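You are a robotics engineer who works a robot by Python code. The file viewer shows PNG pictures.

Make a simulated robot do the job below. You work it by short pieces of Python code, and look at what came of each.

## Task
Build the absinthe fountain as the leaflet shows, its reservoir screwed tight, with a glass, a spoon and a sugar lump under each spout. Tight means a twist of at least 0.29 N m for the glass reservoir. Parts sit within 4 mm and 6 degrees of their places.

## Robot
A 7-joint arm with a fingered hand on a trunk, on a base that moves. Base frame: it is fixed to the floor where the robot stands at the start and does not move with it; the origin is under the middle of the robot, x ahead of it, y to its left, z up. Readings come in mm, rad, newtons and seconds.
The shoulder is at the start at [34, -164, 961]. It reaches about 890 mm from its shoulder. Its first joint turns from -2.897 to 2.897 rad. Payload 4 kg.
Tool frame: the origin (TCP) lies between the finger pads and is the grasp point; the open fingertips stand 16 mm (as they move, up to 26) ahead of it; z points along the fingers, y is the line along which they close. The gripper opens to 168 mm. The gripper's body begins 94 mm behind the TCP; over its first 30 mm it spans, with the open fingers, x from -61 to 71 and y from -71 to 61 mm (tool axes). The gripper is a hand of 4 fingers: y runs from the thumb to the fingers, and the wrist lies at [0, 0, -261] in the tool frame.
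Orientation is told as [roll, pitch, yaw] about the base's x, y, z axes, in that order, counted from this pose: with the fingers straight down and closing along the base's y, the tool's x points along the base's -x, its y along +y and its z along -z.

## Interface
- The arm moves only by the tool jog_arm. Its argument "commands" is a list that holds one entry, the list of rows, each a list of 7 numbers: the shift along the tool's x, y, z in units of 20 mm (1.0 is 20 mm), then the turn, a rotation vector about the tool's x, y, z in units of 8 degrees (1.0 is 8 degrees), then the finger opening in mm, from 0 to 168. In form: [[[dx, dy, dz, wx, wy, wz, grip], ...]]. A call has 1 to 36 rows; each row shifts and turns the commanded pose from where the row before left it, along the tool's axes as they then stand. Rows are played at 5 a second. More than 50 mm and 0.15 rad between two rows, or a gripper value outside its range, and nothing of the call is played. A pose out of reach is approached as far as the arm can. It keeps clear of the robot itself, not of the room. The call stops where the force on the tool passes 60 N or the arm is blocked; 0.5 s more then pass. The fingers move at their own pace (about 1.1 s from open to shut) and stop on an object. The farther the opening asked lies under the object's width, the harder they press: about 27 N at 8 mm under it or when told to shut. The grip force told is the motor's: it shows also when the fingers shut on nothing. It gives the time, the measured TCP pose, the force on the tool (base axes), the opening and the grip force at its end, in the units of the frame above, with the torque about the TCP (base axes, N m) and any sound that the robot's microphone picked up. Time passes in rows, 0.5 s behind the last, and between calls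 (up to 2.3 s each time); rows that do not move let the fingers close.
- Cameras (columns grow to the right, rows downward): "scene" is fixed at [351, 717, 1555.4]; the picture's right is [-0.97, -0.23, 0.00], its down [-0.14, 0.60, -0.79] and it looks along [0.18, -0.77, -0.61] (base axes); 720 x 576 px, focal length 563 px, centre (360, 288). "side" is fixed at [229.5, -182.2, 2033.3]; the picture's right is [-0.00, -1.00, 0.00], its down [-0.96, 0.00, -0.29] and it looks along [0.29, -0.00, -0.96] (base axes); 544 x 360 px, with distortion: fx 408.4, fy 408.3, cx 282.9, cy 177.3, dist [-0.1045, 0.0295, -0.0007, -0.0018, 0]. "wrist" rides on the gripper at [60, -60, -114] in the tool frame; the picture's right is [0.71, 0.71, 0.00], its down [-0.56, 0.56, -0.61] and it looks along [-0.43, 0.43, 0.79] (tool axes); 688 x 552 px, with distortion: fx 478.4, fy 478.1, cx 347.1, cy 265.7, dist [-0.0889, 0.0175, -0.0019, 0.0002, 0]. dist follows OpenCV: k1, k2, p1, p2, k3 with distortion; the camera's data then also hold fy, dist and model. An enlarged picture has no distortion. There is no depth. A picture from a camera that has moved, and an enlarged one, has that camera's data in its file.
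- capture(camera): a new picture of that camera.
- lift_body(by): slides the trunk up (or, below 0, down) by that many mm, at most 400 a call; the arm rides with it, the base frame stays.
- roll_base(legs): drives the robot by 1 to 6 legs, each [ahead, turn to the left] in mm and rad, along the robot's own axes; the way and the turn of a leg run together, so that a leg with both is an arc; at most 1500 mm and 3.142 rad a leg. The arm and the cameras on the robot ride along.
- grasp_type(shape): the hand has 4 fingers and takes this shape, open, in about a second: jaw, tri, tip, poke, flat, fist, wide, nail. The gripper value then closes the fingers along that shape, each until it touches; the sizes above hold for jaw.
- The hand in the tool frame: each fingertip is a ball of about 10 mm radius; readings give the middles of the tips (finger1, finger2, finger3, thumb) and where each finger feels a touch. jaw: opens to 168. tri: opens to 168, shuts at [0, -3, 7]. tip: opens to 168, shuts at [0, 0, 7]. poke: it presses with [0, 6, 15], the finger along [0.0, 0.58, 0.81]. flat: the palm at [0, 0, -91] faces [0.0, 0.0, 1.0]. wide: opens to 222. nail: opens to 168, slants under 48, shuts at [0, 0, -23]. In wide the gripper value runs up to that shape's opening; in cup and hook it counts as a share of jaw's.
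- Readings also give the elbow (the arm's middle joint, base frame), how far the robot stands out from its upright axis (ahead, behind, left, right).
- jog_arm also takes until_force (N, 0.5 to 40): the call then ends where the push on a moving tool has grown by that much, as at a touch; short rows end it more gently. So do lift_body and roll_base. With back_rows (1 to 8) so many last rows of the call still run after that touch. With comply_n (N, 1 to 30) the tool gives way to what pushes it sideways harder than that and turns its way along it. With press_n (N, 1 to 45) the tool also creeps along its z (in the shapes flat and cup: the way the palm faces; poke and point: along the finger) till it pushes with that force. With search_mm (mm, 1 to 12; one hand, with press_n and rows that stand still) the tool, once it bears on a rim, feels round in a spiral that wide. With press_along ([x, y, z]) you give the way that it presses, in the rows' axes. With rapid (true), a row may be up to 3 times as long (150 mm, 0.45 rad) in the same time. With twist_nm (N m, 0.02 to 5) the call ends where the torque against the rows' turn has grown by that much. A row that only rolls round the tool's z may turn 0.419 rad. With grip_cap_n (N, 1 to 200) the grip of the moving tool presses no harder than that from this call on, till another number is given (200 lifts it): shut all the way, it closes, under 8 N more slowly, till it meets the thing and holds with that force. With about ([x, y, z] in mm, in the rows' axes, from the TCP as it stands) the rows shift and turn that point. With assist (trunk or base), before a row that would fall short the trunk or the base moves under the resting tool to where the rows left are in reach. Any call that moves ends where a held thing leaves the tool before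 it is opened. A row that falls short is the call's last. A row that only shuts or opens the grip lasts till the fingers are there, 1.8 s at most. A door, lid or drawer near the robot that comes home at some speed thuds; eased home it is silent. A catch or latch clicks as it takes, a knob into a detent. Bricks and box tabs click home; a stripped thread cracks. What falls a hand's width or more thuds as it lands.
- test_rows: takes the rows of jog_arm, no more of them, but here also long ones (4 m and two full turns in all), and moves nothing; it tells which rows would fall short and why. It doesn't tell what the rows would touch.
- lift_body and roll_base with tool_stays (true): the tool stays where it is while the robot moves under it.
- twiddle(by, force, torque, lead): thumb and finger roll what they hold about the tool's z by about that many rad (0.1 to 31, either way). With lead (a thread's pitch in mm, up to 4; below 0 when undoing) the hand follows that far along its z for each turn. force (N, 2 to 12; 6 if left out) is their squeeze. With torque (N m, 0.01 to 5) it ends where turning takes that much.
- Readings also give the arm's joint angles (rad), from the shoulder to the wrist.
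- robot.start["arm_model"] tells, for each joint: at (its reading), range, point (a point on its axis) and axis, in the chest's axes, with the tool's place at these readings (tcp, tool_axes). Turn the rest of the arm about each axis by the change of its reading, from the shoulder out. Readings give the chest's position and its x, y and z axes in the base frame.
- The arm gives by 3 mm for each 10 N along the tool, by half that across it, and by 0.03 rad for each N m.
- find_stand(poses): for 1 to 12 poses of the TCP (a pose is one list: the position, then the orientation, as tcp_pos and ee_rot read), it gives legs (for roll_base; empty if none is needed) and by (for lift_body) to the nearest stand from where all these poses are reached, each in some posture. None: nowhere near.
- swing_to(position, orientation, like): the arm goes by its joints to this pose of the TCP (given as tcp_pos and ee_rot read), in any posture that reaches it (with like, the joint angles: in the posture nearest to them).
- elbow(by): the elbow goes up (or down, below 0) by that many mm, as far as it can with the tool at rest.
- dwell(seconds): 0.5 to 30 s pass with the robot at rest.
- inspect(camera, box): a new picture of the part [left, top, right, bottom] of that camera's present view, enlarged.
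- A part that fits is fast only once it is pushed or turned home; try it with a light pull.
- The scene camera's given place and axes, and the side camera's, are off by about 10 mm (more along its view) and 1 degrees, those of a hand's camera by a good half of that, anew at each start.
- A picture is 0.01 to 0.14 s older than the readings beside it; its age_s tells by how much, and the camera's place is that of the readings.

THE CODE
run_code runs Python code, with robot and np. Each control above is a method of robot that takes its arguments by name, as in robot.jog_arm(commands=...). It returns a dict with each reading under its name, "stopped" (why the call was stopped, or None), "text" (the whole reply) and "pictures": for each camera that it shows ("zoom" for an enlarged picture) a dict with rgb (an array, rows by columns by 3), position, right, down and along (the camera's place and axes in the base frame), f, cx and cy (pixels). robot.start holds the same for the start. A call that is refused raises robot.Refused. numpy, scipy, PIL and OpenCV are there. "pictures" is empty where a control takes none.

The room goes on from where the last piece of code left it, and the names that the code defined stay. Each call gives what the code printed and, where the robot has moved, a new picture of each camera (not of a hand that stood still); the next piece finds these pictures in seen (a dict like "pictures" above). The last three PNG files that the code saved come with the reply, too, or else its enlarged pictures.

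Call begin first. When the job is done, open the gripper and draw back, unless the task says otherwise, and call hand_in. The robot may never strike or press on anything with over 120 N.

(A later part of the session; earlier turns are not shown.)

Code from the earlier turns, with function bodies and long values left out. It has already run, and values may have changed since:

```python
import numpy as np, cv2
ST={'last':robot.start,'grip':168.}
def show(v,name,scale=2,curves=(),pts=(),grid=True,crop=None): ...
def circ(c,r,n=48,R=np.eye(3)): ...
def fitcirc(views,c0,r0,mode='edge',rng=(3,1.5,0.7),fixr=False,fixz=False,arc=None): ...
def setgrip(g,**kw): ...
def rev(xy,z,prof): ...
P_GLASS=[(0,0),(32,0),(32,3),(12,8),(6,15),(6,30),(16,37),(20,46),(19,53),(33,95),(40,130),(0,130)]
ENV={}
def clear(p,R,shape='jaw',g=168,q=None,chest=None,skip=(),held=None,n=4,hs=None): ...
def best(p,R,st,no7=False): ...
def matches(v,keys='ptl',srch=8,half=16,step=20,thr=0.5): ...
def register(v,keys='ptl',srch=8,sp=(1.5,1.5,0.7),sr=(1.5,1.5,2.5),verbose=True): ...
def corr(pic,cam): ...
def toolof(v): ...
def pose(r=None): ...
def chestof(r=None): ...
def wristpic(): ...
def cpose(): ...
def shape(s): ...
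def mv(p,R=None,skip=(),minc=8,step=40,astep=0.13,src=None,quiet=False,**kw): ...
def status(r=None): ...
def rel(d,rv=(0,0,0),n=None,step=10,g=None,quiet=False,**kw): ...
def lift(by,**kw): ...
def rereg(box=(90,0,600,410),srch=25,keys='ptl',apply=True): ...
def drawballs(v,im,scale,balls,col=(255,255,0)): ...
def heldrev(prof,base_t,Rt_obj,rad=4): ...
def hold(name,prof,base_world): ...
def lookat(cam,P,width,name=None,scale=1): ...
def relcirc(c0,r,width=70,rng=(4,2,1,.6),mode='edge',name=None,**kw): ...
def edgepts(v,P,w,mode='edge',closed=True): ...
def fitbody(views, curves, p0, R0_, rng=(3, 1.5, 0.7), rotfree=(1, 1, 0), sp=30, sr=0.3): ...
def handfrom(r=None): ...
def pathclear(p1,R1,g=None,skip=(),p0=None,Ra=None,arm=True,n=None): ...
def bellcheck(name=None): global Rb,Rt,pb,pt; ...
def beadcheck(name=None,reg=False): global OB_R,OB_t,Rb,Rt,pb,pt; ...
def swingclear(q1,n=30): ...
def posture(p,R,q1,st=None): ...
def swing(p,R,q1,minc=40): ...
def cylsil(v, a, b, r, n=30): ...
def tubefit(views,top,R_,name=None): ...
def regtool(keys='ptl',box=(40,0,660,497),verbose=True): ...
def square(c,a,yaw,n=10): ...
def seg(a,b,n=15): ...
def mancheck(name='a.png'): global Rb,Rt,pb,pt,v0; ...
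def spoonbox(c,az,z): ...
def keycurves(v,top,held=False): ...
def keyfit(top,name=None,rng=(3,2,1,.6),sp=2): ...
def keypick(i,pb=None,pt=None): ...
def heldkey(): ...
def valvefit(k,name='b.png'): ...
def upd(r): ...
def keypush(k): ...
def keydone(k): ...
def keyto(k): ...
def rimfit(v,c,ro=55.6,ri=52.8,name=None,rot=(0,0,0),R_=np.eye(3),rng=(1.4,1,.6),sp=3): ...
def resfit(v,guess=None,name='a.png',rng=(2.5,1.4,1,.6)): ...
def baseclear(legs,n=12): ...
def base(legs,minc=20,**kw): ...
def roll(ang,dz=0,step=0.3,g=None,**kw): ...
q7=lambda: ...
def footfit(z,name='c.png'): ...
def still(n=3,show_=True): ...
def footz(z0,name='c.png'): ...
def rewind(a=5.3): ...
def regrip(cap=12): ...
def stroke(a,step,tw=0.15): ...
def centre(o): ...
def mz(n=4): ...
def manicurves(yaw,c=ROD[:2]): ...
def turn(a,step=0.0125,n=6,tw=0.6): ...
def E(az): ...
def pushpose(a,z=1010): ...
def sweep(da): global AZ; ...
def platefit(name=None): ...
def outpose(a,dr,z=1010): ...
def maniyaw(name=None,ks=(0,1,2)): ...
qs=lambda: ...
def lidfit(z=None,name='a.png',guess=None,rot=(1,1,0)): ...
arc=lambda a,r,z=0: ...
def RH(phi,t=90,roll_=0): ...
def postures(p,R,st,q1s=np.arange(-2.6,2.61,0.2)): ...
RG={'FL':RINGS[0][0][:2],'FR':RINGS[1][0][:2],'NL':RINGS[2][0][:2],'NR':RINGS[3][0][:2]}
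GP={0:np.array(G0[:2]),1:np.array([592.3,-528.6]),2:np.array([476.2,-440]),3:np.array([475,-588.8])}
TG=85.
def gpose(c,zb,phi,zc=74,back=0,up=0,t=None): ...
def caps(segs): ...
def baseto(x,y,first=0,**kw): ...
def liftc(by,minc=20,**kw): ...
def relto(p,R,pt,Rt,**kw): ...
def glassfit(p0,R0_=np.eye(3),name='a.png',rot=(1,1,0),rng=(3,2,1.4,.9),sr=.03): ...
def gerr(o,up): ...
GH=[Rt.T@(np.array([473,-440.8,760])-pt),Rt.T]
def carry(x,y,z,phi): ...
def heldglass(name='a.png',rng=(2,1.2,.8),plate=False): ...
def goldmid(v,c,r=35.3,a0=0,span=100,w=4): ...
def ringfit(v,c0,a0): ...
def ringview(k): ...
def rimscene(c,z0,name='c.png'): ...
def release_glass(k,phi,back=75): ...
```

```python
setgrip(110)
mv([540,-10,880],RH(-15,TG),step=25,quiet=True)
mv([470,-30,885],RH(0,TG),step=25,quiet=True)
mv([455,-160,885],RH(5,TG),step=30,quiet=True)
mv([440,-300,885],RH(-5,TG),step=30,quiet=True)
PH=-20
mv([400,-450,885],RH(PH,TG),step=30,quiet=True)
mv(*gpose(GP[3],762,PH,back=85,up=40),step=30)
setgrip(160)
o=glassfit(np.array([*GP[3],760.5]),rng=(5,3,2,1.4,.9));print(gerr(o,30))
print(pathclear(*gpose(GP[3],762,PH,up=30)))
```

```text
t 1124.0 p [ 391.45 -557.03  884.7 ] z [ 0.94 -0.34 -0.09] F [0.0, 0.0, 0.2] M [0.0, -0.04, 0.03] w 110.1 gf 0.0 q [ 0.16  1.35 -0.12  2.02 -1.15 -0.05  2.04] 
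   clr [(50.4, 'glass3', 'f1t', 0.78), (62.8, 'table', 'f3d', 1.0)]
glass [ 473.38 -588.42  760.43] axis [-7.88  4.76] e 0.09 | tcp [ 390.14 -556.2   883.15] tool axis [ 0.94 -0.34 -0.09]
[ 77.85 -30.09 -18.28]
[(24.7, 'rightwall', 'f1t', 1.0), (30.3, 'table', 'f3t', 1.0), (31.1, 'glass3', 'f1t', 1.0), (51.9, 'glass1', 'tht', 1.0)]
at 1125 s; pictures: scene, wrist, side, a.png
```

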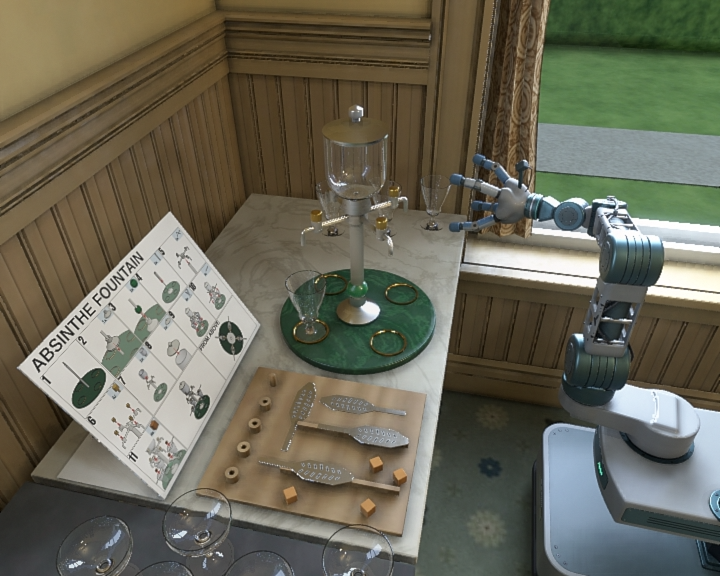

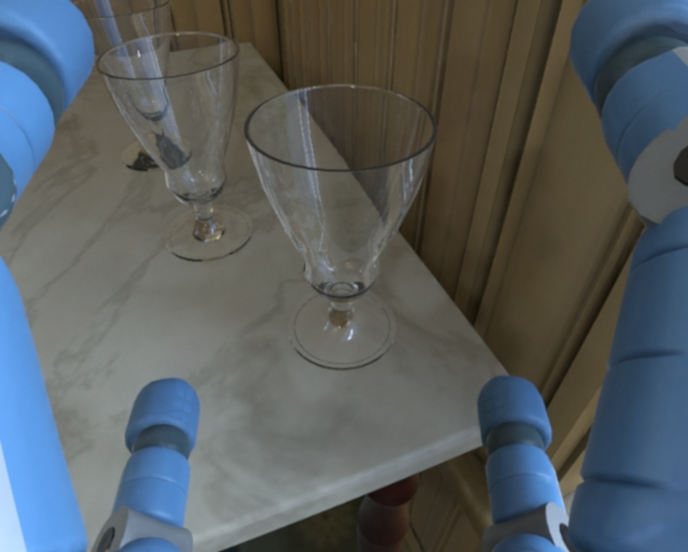

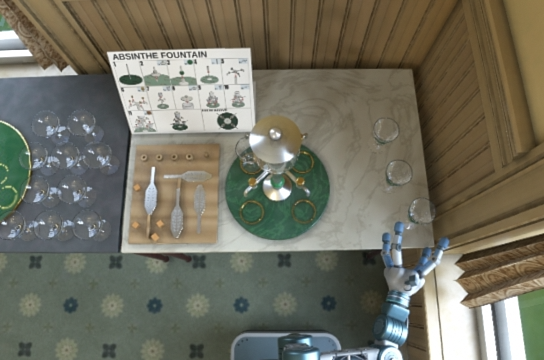

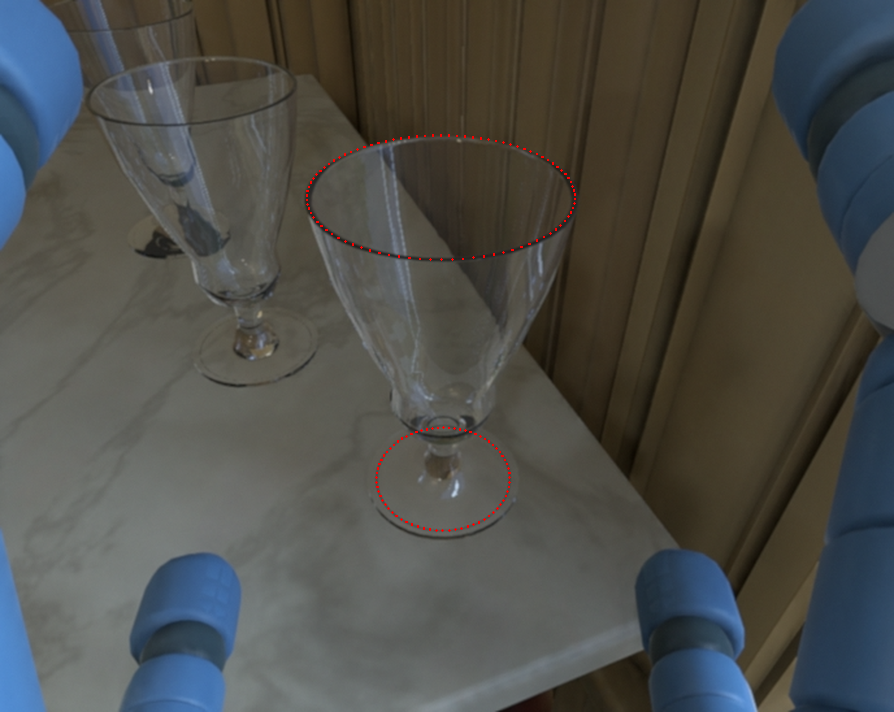

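```python
def pickglass(o,key):
    global GH
    setgrip(150)
    rel(gerr(o,30),step=10,until_force=3,quiet=True)
    o=glassfit(o[0],name=None);d=gerr(o,30);assert np.linalg.norm(d)<5
    rel(d,n=1,quiet=True);setgrip(136)
    r=rel([0,0,-20],step=4,until_force=2.5,quiet=True);assert not r['stopped']
    o=glassfit(o[0],name=None);d=gerr(o,10);print('err',d);assert np.linalg.norm(d)<3
    rel(d,n=1,quiet=True);setgrip(126)
    r=rel([0,0,-10],step=2,until_force=2.5,quiet=True);assert not r['stopped']
    o=glassfit(o[0],name=None);print('err',gerr(o,0))
    setgrip(0,grip_cap_n=5);still(8,False);setgrip(0,grip_cap_n=8);still(4);print(ST['last']['fingertips'])
    t=ST['last'].get('touch');assert t and all(t)
    pt,Rt=o[2:];lat=(t[0][0]+t[3][1]+t[1][1]+t[2][0])/4*.7+0.3
    GH=[Rt.T@(o[0]-pt-E(PH+90)*lat-E(PH)*1.2),Rt.T]
    rel([0,0,20],step=4,quiet=True);still(3)
    h=heldglass('a.png',rng=(3,2,1.2,.8))
    ST['held']=heldrev(P_GLASS,GH[0],GH[1]);ENV.pop(key);return h
h=pickglass(o,'glass3')
```

```text
glass [ 473.86 -589.25  759.73] axis [-4.03  7.06] e 0.08 | tcp [ 468.65 -586.15  863.32] tool axis [ 0.94 -0.34 -0.09]
glass [ 474.23 -589.2   760.8 ] axis [-5.02  6.55] e 0.10 | tcp [ 468.79 -587.7   846.2 ] tool axis [ 0.94 -0.34 -0.09]
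err [ 0.3   0.78 -0.96]
glass [ 473.3  -589.14  760.03] axis [-6.35  8.05] e 0.09 | tcp [ 467.79 -586.14  834.06] tool axis [ 0.94 -0.34 -0.08]
err [ 0.26 -0.57  0.4 ]
t 1140.0 p [ 470.08 -586.23  833.8 ] z [ 0.93 -0.34 -0.09] F [0.1, -0.19, -0.01] M [0.01, 0.0, -0.01] w 84.8 gf 7.6 q [ 0.09  1.14  0.14  1.9  -0.91 -0.21  1.98] 
    touch : [[58.0, -6.6, 6.7], [-3.7, 29.9, 6.2], [-30.7, 4.4, 6.5], [5.9, -56.7, 1.4]]
[[61.2, -0.1, 7.2], [0.3, 36.3, 6.2], [-35.9, 0.1, 6.2], [0.0, -60.0, 5.5]]
t 1142.7 p [ 469.38 -586.34  855.4 ] z [ 0.93 -0.34 -0.09] F [0.09, -0.08, -1.95] M [-0.05, -0.01, 0.0] w 84.8 gf 7.9 q [ 0.1   1.13  0.11  1.86 -0.89 -0.17  2.05] 
    touch : [[57.2, -6.1, 6.8], [-4.6, 29.9, 6.1], [-31.6, 3.8, 5.8], [6.3, -56.9, 2.5]]
held glass [ 472.64 -587.78  780.91] axis [-1.17  8.25] e 0.06 tool [-51.16  51.5   11.06] tcp [ 468.26 -585.71  854.18]
at 1143 s; pictures: scene, wrist, side, a.png
```

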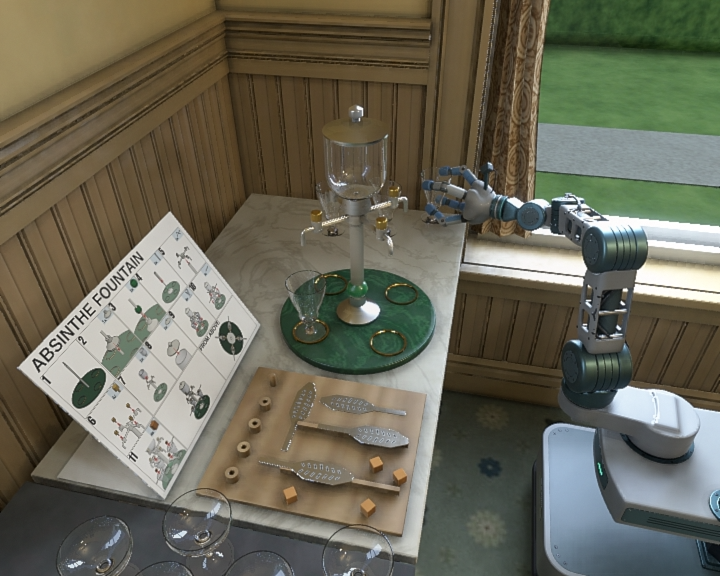

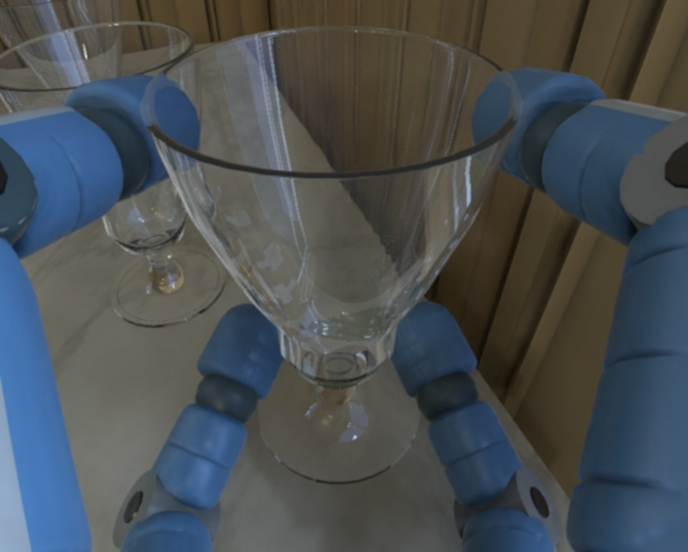

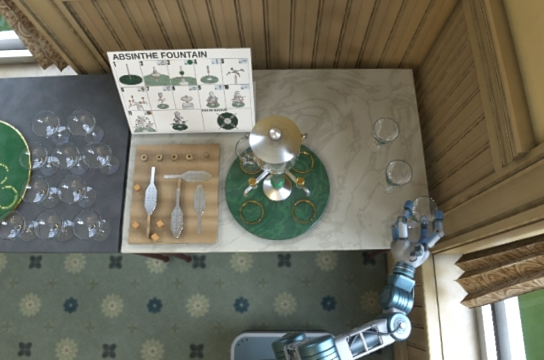

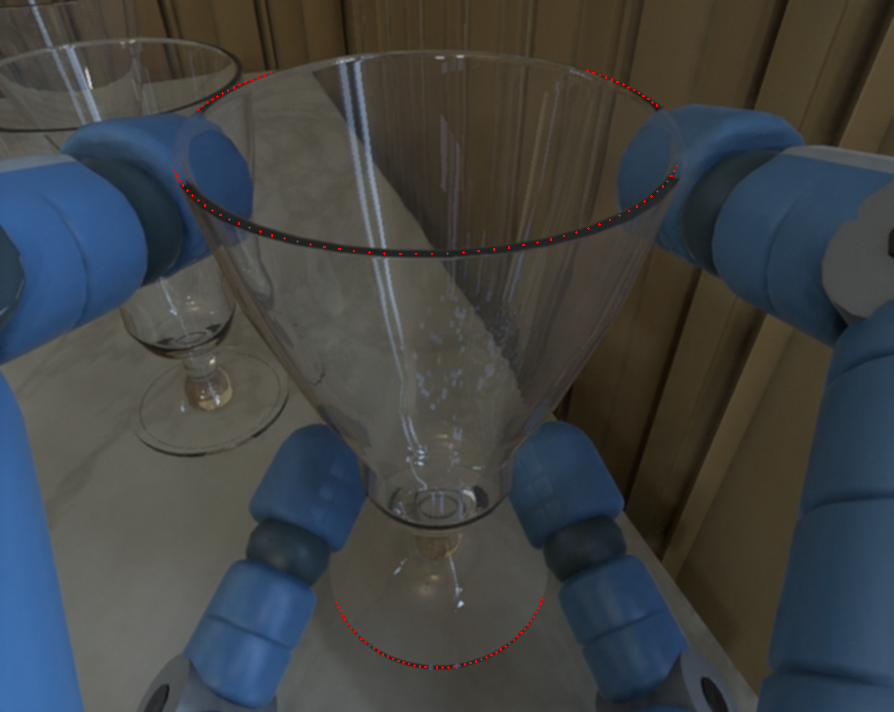

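```python
def ringview(k):
    h=heldglass(None,plate=True);pb,Rb,pt,Rt,vf,C=h;w=vf['p']-pb;a0=np.arctan2(w[1],w[0])
    c=ringfit(vf,[pb[0],pb[1],778.5],a0)
    show(vf,'a.png',1.4,C+[circ(c,35.3,60)]);d=c-pb+E(np.degrees(a0))*1.0-[0,0,.6];print('foot to seat',d)
    return h,d
mv(*carry(465,-560,803,-20),step=15,quiet=True)
mv(*carry(470,-420,803,-8),step=25,quiet=True)
mv(*carry(560,-330,803,15),step=25)
mv(*carry(630,-275,795,33),step=15)
mv(*carry(*RG['FR'],789,38),step=10)
h,d=ringview('FR');rimscene(RG['FR'],919)
```

```text
t 1147.3 p [ 558.28 -329.63  876.8 ] z [ 0.96  0.26 -0.09] F [-0.3, 0.7, -2.0] M [-0.04, 0.02, -0.02] w 84.8 gf 8.0 q [-0.06  0.99  0.14  1.76 -1.19 -0.04  2.05] 
    touch : [[57.9, -6.6, 7.6], [-4.3, 30.4, 7.2], [-29.8, 4.4, 6.3], [5.7, -56.5, 2.7]]
   clr [(25.0, 'plate', 'held', 1.0), (41.0, 'table', 'held', 1.0)]
t 1149.2 p [ 624.42 -277.35  867.1 ] z [ 0.84  0.54 -0.09] F [-0.5, -0.1, -2.3] M [0.04, 0.01, 0.0] w 84.8 gf 7.8 q [ 0.08  0.65  0.49  1.27 -1.29  0.04  2.17] 
    touch : [[57.8, -5.6, 7.5], [-3.6, 29.5, 7.5], [-29.7, 3.9, 6.4], [7.2, -56.2, 2.3]]
   clr [(17.0, 'plate', 'held', 1.0), (33.0, 'table', 'held', 1.0)]
t 1150.8 p [ 654.09 -249.92  862.2 ] z [ 0.78  0.62 -0.09] F [0.3, -0.4, -2.1] M [-0.01, 0.02, -0.03] w 84.3 gf 7.8 q [ 0.14  0.48  0.65  1.04 -1.28  0.06  2.25] 
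    touch : [[56.8, -6.2, 7.4], [-3.9, 30.1, 6.8], [-30.5, 4.2, 6.0], [6.5, -56.9, 2.2]]
   clr [(11.0, 'plate', 'held', 1.0), (27.0, 'table', 'held', 1.0)]
held glass [ 657.94 -246.72  789.25] axis [ 3.07 -4.43] e 0.12 tool [-51.14  51.41  11.39] tcp [ 654.11 -249.75  862.49]
ring [ 659.62 -245.94  778.58] n 48 width 3.15 res 0.06
foot to seat [  0.9    0.15 -11.26]
rim (at ring distance) [ 658.58 -246.4   919.92] lateral [-0.76 -0.25] | at z0 [-0.31 -1.65] e 0.12
at 1151 s; pictures: scene, wrist, side, a.png, c.png
```

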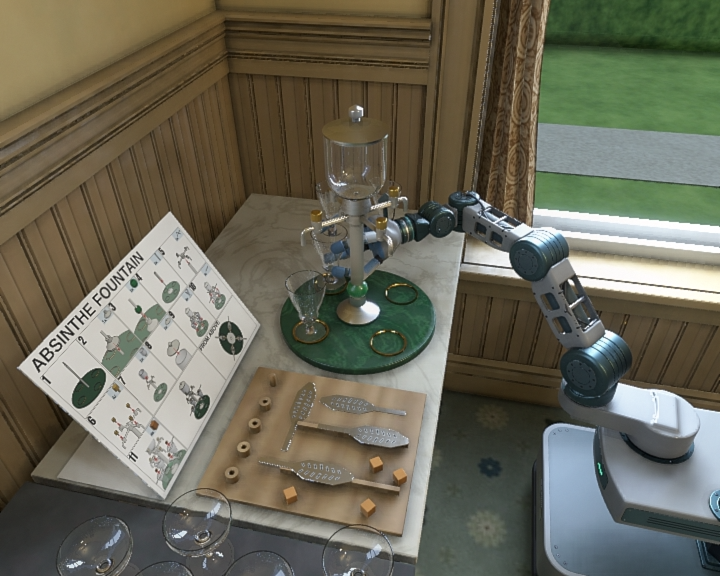

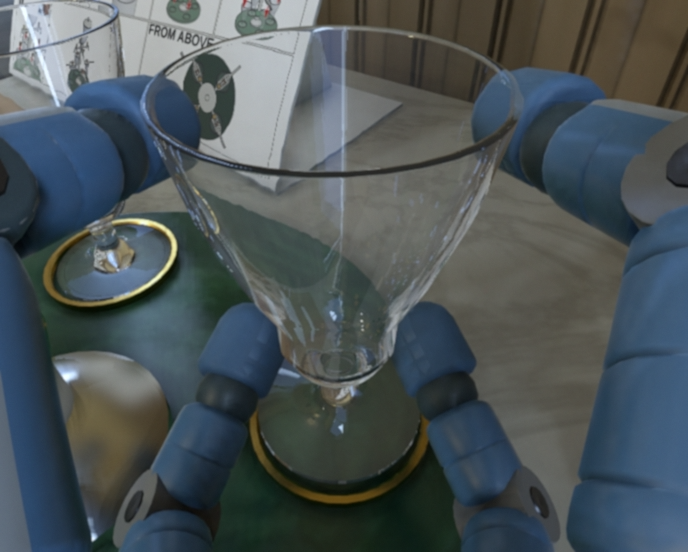

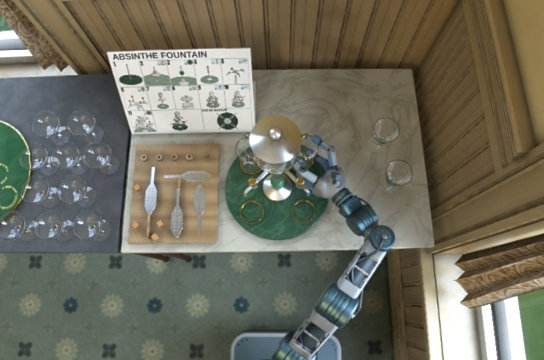

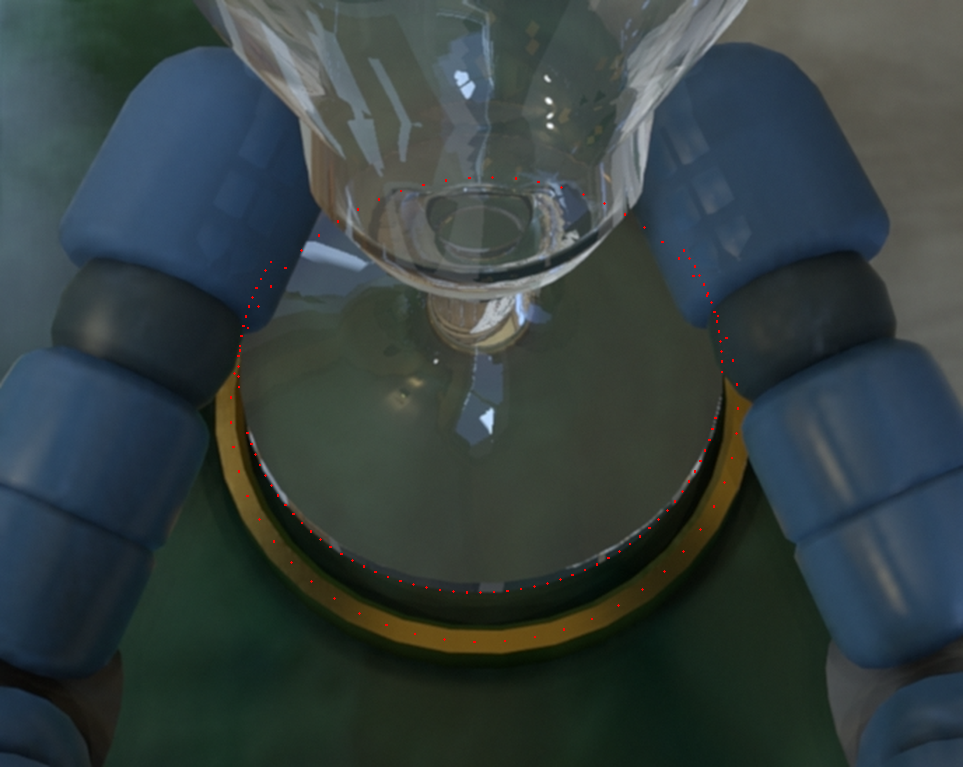

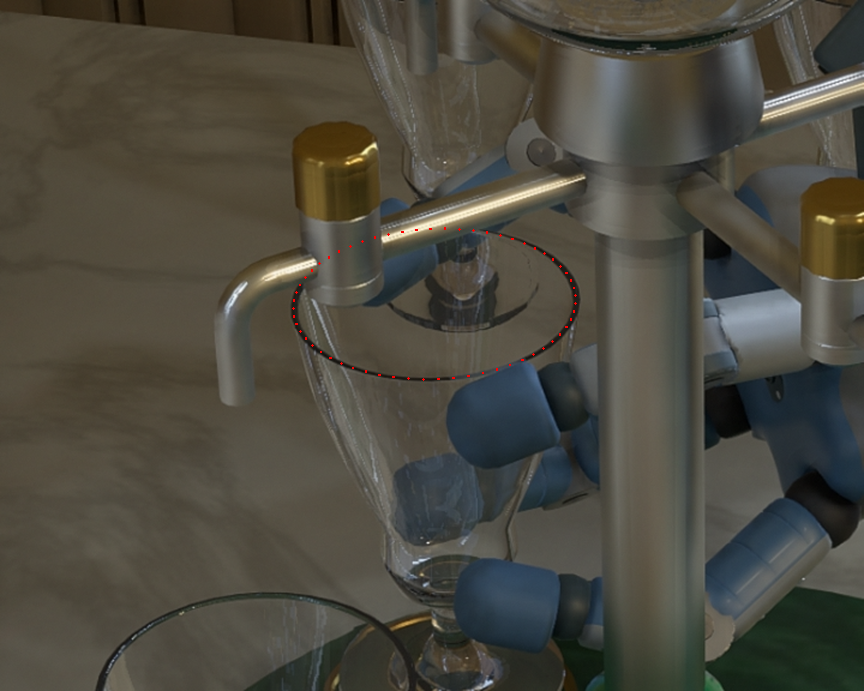

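```python
def setdown(k,d):
    rel([d[0],d[1],d[2]+6.5],step=2.5,until_force=2.5,quiet=True)
    h,d=ringview(k)
    if np.linalg.norm(d[:2])>0.5: rel([d[0],d[1],0],n=1,quiet=True)
    for i in range(3):
        r=rel([0,0,-9 if i==0 else -2],step=0.6,until_force=2,quiet=True);still(3)
        if ST['last']['force'][2]>-1.0: break
    h,d=ringview(k);return rimscene(RG[k],907.7)
P=setdown('FR',d)
```

```text
held glass [ 658.97 -245.92  784.  ] axis [ 3.73 -5.09] e 0.08 tool [-51.12  51.43  11.4 ] tcp [ 655.07 -249.04  857.23]
ring [ 658.96 -245.39  777.95] n 44 width 3.20 res 0.05
foot to seat [-0.79 -0.11 -6.65]
t 1157.2 p [ 656.29 -249.92  849.9 ] z [ 0.78  0.61 -0.09] F [-0.26, 0.13, -0.84] M [-0.03, -0.05, -0.04] w 84.6 gf 7.6 q [ 0.13  0.49  0.66  1.07 -1.28  0.04  2.21] 
    touch : [[57.8, -6.2, 7.1], [-3.9, 30.0, 6.5], [-30.1, 4.3, 6.6], [6.9, -56.1, 2.1]]
held glass [ 659.49 -245.58  777.18] axis [-10.86  -7.11] e 0.18 tool [-50.07  50.53  10.83] tcp [ 655.75 -248.34  848.98]
ring [ 659.54 -244.44  778.19] n 33 width 3.15 res 0.04
foot to seat [-0.73  0.5   0.41]
rim (at ring distance) [ 659.87 -245.98  908.06] lateral [0.52 0.17] | at z0 [ 0.7  -0.37] e 0.14
at 1157 s; pictures: scene, wrist, side, a.png, c.png
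```

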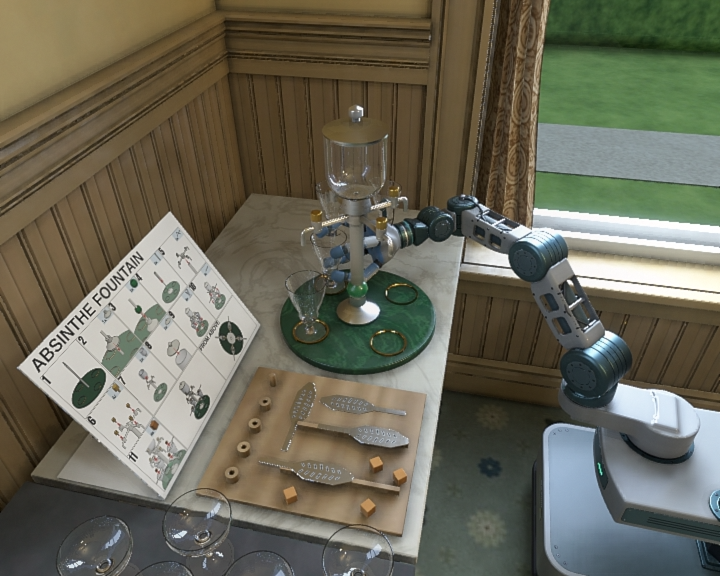

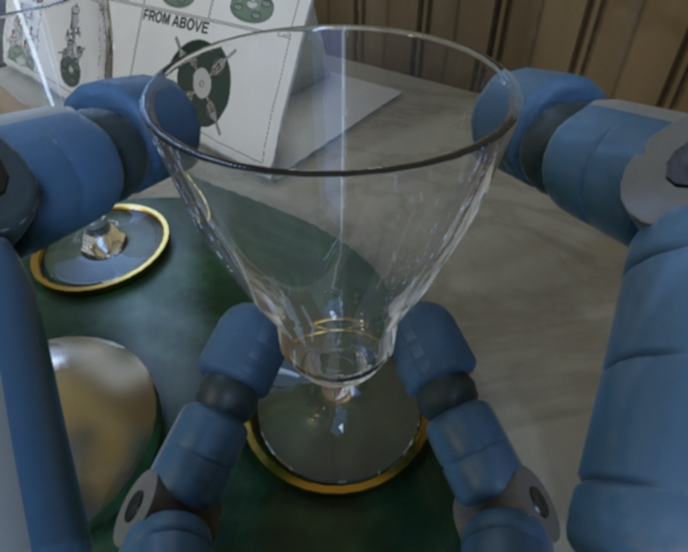

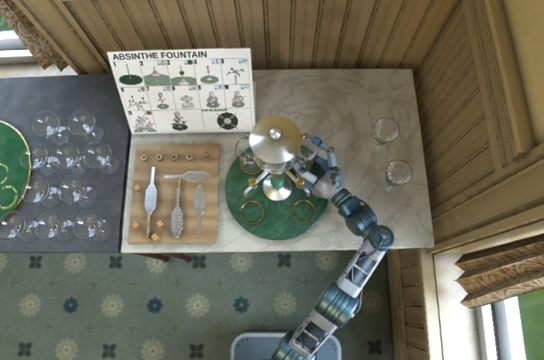

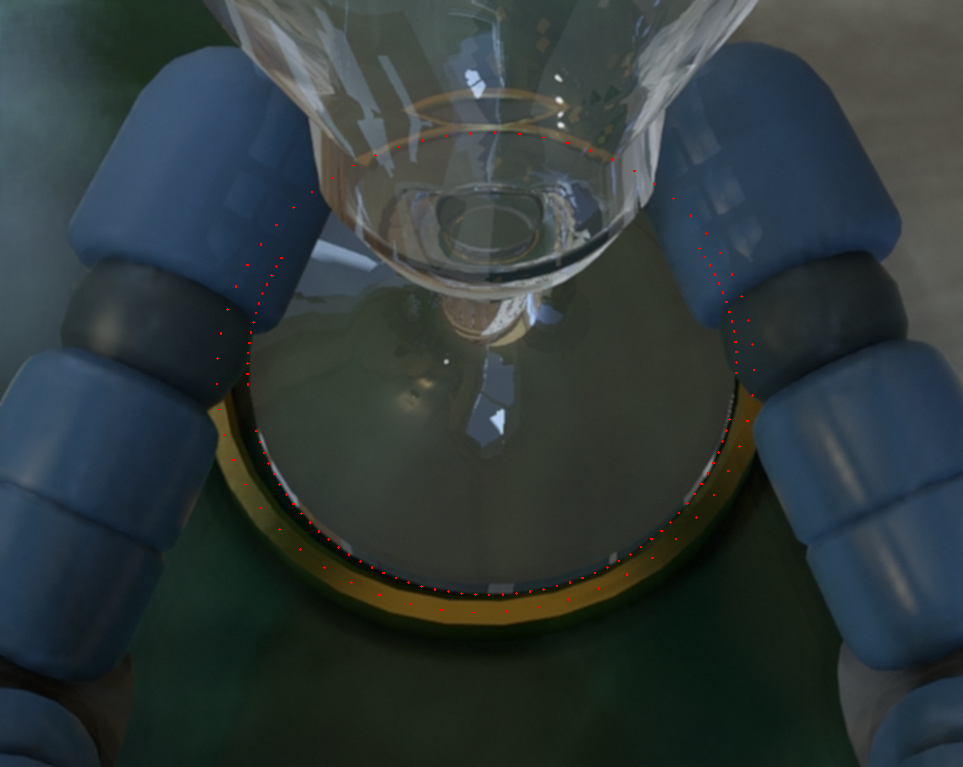

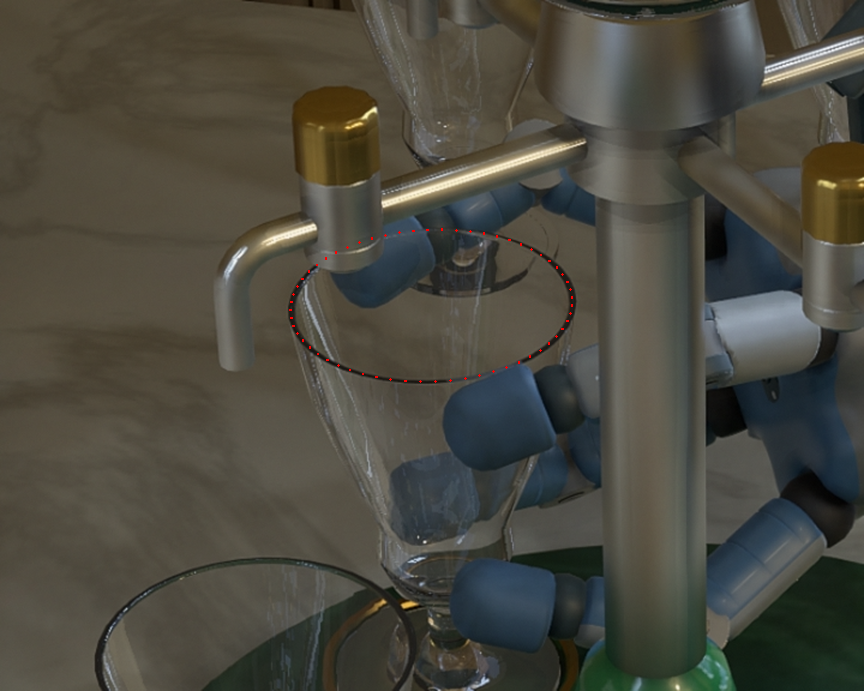

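```python
rel([0,0,-0.7],n=1,quiet=True);still(3)
release_glass('FR',38,back=60)
rimscene(RG['FR'],907.7)
```

```text
t 1159.1 p [ 656.19 -250.02  849.4 ] z [ 0.78  0.62 -0.09] F [-0.46, -0.02, 2.24] M [0.02, -0.06, 0.03] w 84.5 gf 8.0 q [ 0.13  0.5   0.66  1.07 -1.27  0.04  2.2 ] 
    touch : [[57.1, -6.2, 7.0], [-4.0, 30.5, 7.5], [-29.8, 4.2, 6.5], [7.8, -55.8, 2.0]]
-7.429492451834585e-05 [(11.1, 'gFR', 'tht'), (15.8, 'bell', 'f3t'), (19.8, 'plate', 'f2t'), (33.4, 'tube', 'thd')]
t 1167.4 p [ 608.53 -286.87  866.7 ] z [ 0.78  0.61 -0.09] F [-0.6, 0.3, 0.6] M [0.03, 0.01, -0.03] w 143.1 gf 0.1 q [ 0.23  0.5   0.54  1.2  -1.38  0.06  2.19] 
   clr [(12.1, 'gFR', 'tht', 0.2), (15.9, 'bell', 'f3t', 0.2)]
rim (at ring distance) [ 659.69 -246.04  908.  ] lateral [0.35 0.11] | at z0 [ 0.49 -0.34] e 0.12
at 1167 s; pictures: scene, wrist, side, c.png
```

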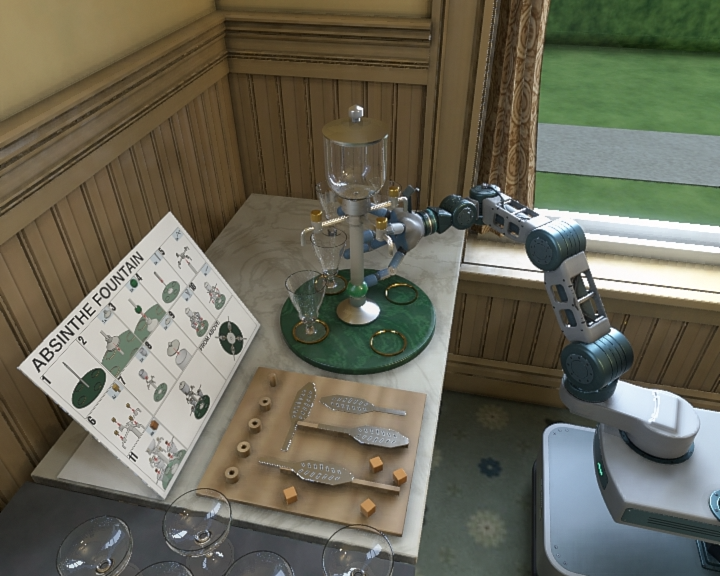

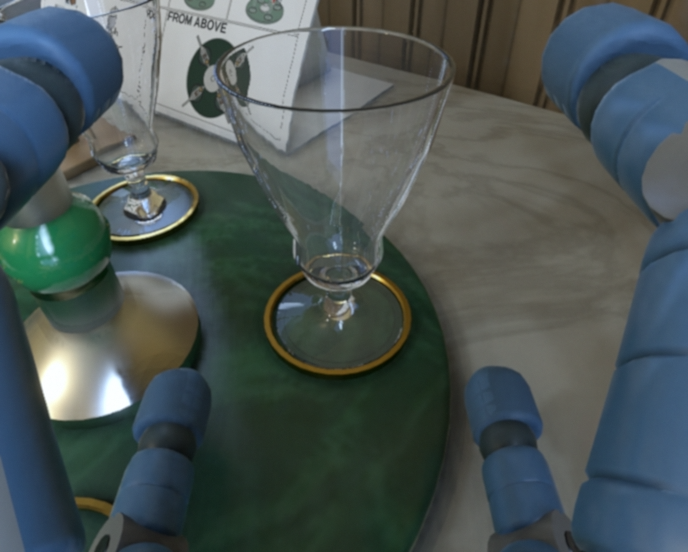

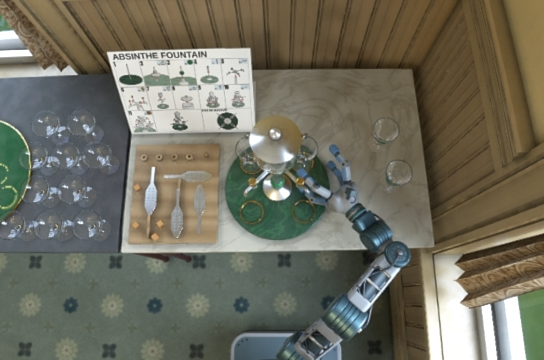

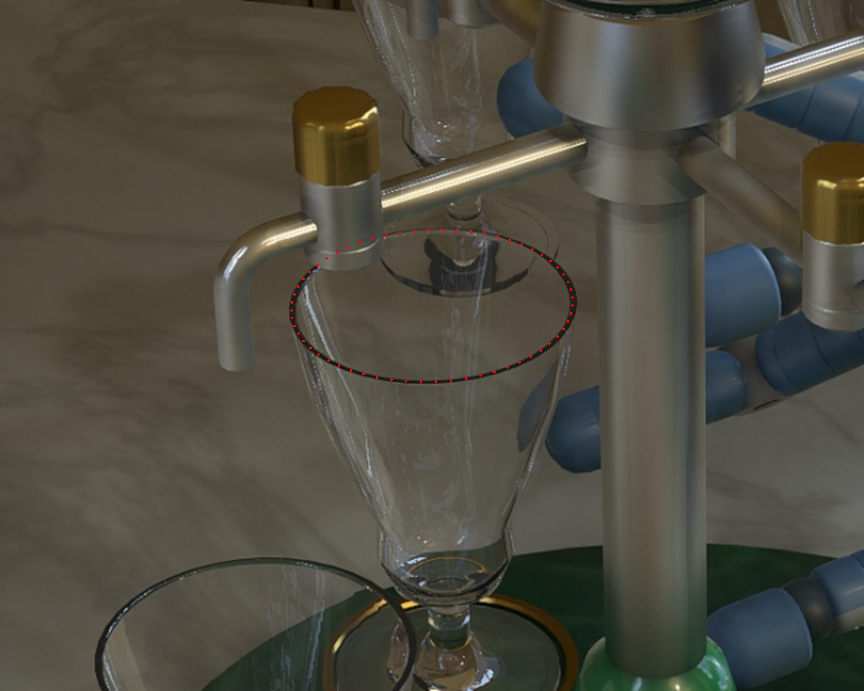

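```python
setgrip(110)
mv([560,-330,880],RH(18,TG),step=20,quiet=True)
PH=-20
mv([490,-420,885],RH(-8,TG),step=25,quiet=True)
mv(*gpose(GP[1],762,PH,back=85,up=40),step=25)
setgrip(150)
o=glassfit(np.array([*GP[1],760.5]),rng=(5,3,2,1.4,.9),name='b.png');print(gerr(o,30))
print(pathclear(*gpose(GP[1],762,PH,up=30)))
assert np.linalg.norm(o[0][:2]-GP[1])<5
h=pickglass(o,'glass1')
```

```text
t 1172.8 p [ 508.18 -495.99  884.2 ] z [ 0.93 -0.34 -0.09] F [1.4, 0.9, 1.0] M [0.04, 0.0, 0.01] w 109.3 gf 0.1 q [ 0.01  0.94 -0.1   1.96 -0.6  -0.15  2.19] 
   clr [(52.4, 'glass1', 'f1t', 0.86), (58.8, 'table', 'f2p', 1.0)]
glass [ 585.49 -526.28  764.05] axis [-7.74  3.84] e 0.25 | tcp [ 506.07 -496.71  883.07] tool axis [ 0.93 -0.35 -0.09]
[ 74.04 -27.53 -14.59]
[(27.3, 'glass1', 'f1t', 1.0), (33.8, 'table', 'f3t', 1.0), (70.6, 'glass0', 'tht', 1.0), (85.9, 'rightwall', 'f1t', 1.0)]
Traceback (most recent call last):
  File "code179", line 9, in <module>
    assert np.linalg.norm(o[0][:2]-GP[1])<5
           ^^^^^^^^^^^^^^^^^^^^^^^^^^^^^^^^
AssertionError
at 1174 s; pictures: scene, wrist, side, b.png
```

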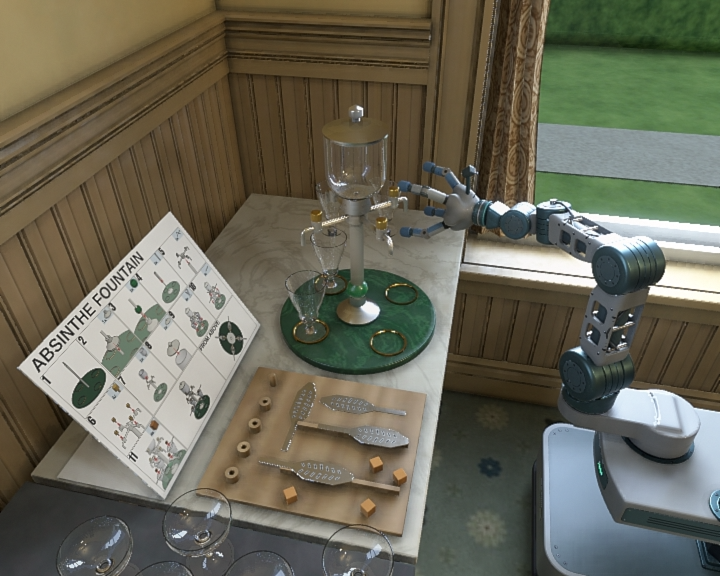

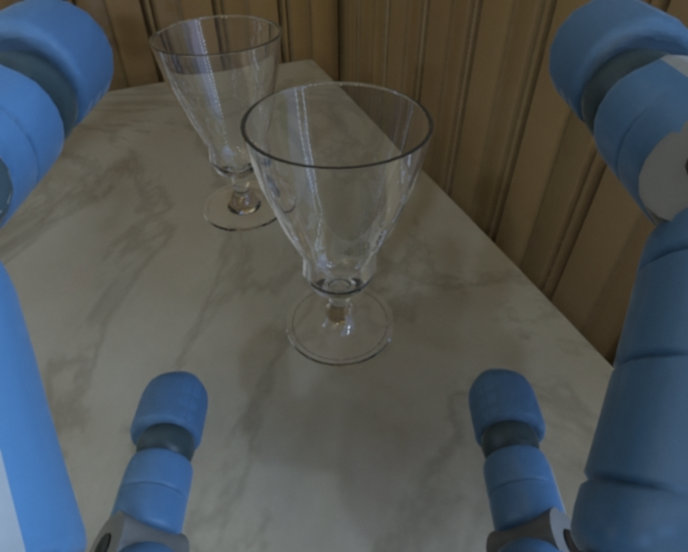

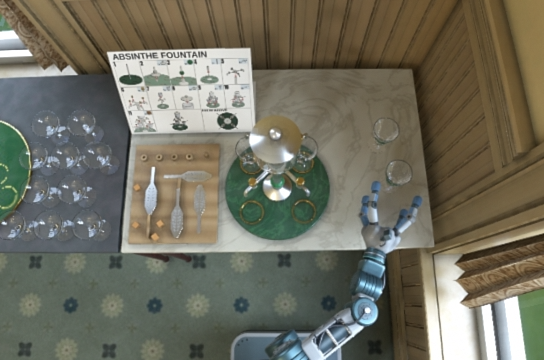

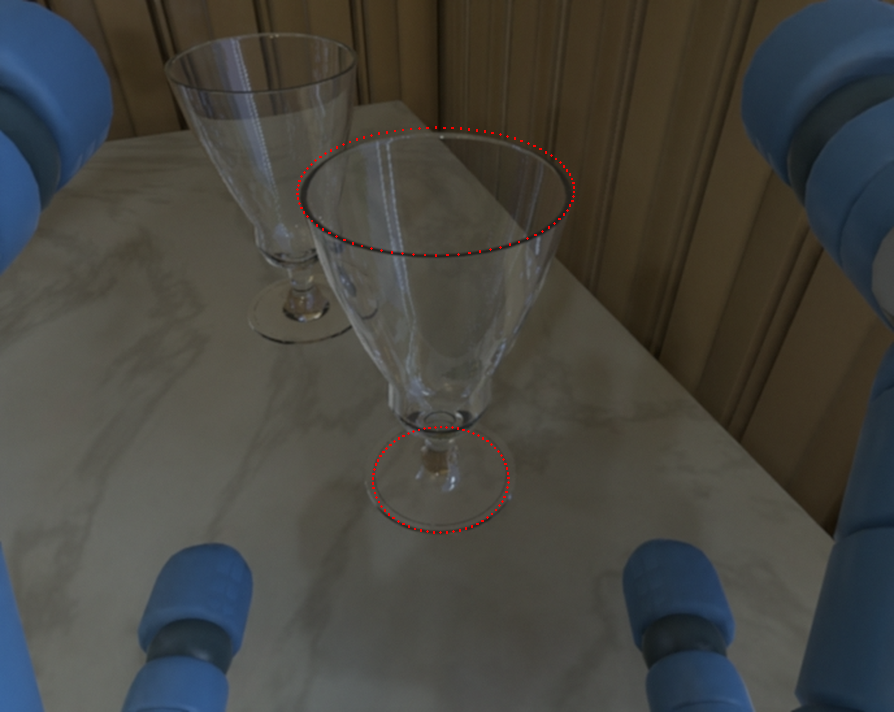

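```python
o=glassfit(np.array([GP[1][0]-1.5,GP[1][1],760.5]),rng=(1.6,1.2,.9),name='b.png');print(gerr(o,30))
assert np.linalg.norm(o[0][:2]-GP[1])<4 and abs(o[0][2]-760.7)<2
_gf=glassfit
def glassfit(p0,R0_=np.eye(3),name='a.png',rot=(1,1,0),rng=(1.8,1.3,.9),sr=.03): return _gf(p0,R0_,name,rot,rng,sr)
h=pickglass(o,'glass1')
```

```text
glass [ 591.16 -528.22  760.69] axis [-12.13   4.66] e 0.08 | tcp [ 506.07 -496.71  883.07] tool axis [ 0.93 -0.35 -0.09]
[ 79.31 -29.39 -17.94]
glass [ 592.83 -528.72  759.16] axis [-7.23  3.46] e 0.08 | tcp [ 587.43 -527.15  864.47] tool axis [ 0.93 -0.34 -0.09]
glass [ 591.4  -528.6   760.47] axis [-6.74  3.8 ] e 0.09 | tcp [ 585.43 -526.84  844.31] tool axis [ 0.93 -0.34 -0.09]
err [0.68 0.29 0.59]
glass [ 591.48 -528.06  761.31] axis [-6.66  6.48] e 0.09 | tcp [ 586.73 -526.13  836.03] tool axis [ 0.93 -0.34 -0.09]
err [-0.53  0.36 -0.29]
t 1188.4 p [ 587.71 -526.3   836.2 ] z [ 0.93 -0.34 -0.09] F [-0.01, 0.12, 0.23] M [-0.02, -0.01, 0.05] w 85.4 gf 7.6 q [ 0.    0.79  0.22  1.75 -0.46 -0.27  2.18] 
    touch : [[57.3, -6.1, 2.6], [-3.8, 31.9, 5.7], [-28.3, 4.3, 5.5], [5.5, -55.6, 6.4]]
[[61.5, 0.3, 6.4], [0.4, 36.8, 6.8], [-35.1, 0.0, 5.1], [0.4, -59.4, 5.7]]
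t 1190.4 p [ 587.11 -527.7   854.3 ] z [ 0.93 -0.35 -0.09] F [0.13, -0.02, -1.96] M [0.02, 0.03, -0.02] w 85.4 gf 7.6 q [ 0.01  0.78  0.2   1.71 -0.45 -0.21  2.21] 
    touch : [[57.3, -6.2, 3.3], [-3.9, 31.7, 5.9], [-29.4, 4.0, 5.9], [6.0, -55.2, 6.6]]
held glass [ 589.23 -527.71  780.16] axis [0.13 3.68] e 0.06 tool [-51.58  52.99  10.67] tcp [ 586.12 -525.49  854.78]
at 1190 s; pictures: scene, wrist, side, b.png, a.png
```

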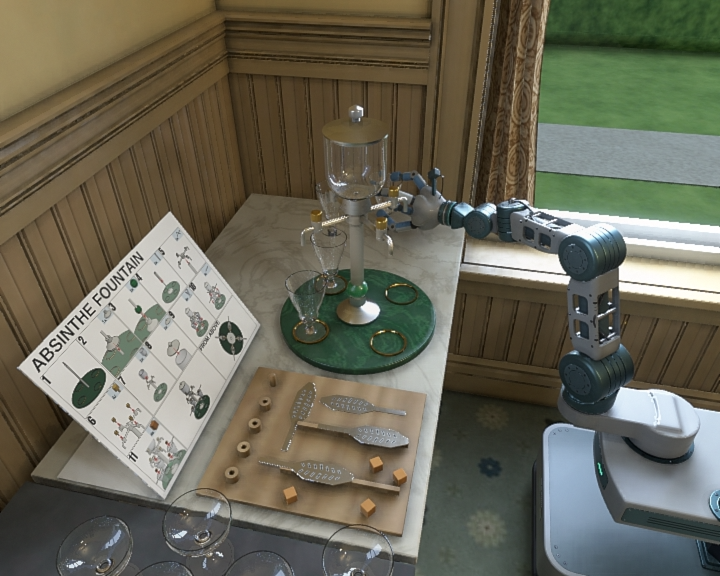

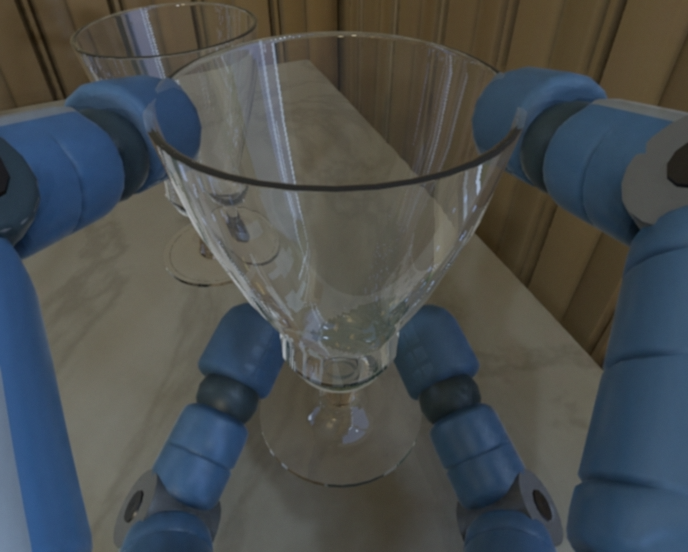

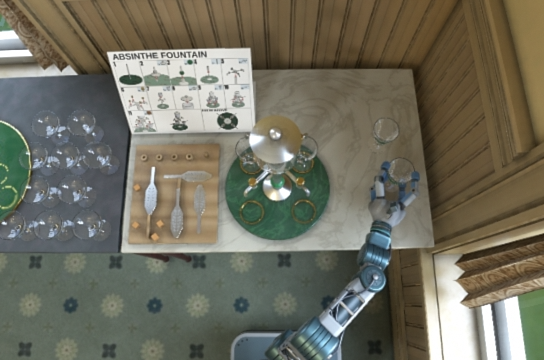

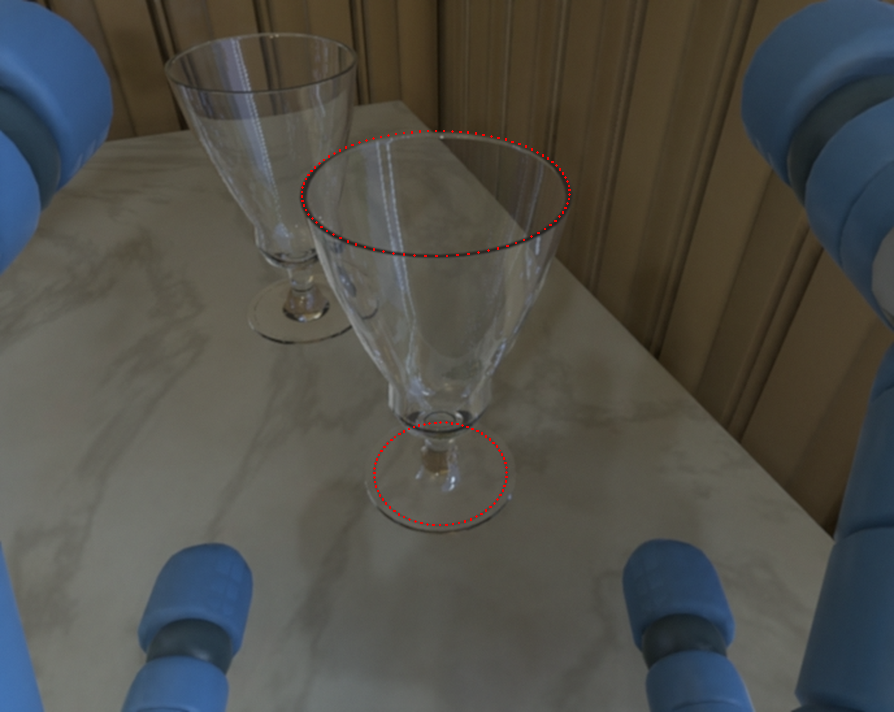

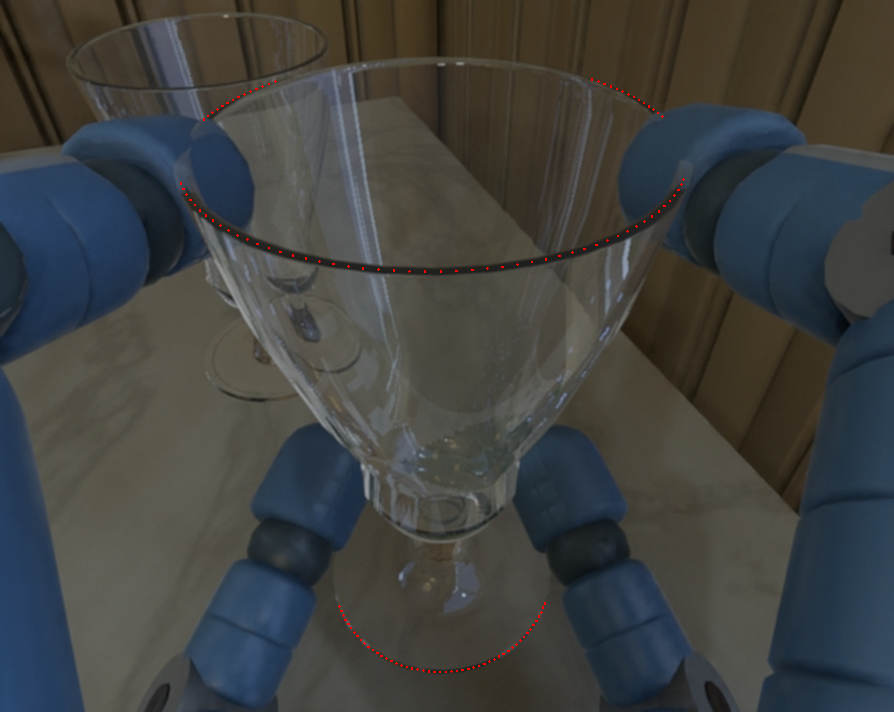

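```python
mv(*carry(570,-510,806,-20),step=15,quiet=True)
mv(*carry(480,-400,806,-12),step=25,quiet=True)
lift(-70,tool_stays=True)
mv(*carry(465,-290,805,-5),step=25,quiet=True)
mv(*carry(465,-160,803,3),step=25,quiet=True)
mv(*carry(480,-95,797,3),step=20,quiet=True)
mv(*carry(*RG['NL'],789,3),step=10)
h,d=ringview('NL');P=rimscene(RG['NL'],919)
```

```text
lift [-102.0, 488.0] None
t 1199.7 p [490.3  -87.31 863.1 ] z [ 0.99  0.05 -0.09] F [0.0, 0.9, -1.9] M [0.03, 0.01, -0.01] w 79.9 gf 7.9 q [-0.76  0.89 -0.43  2.07 -0.17  0.02  2.35] 
    touch : [[51.9, -6.3, 7.0], [-4.3, 28.9, 4.8], [-27.9, 3.9, 5.3], [6.5, -50.9, 5.5]]
   clr [(11.0, 'plate', 'held', 1.0), (27.0, 'table', 'held', 1.0)]
held glass [490.88 -86.71 789.41] axis [-5.61  2.72] e 0.32 tool [-50.5   51.92   8.73] tcp [489.05 -86.02 862.34]
ring [491.66 -86.08 778.62] n 47 width 2.93 res 0.05
foot to seat [ -0.21   0.57 -11.39]
rim (at ring distance) [492.79 -87.43 916.89] lateral [-0.91 -0.17] | at z0 [-1.4   2.52] e 0.34
at 1200 s; pictures: scene, wrist, side, a.png, c.png
```

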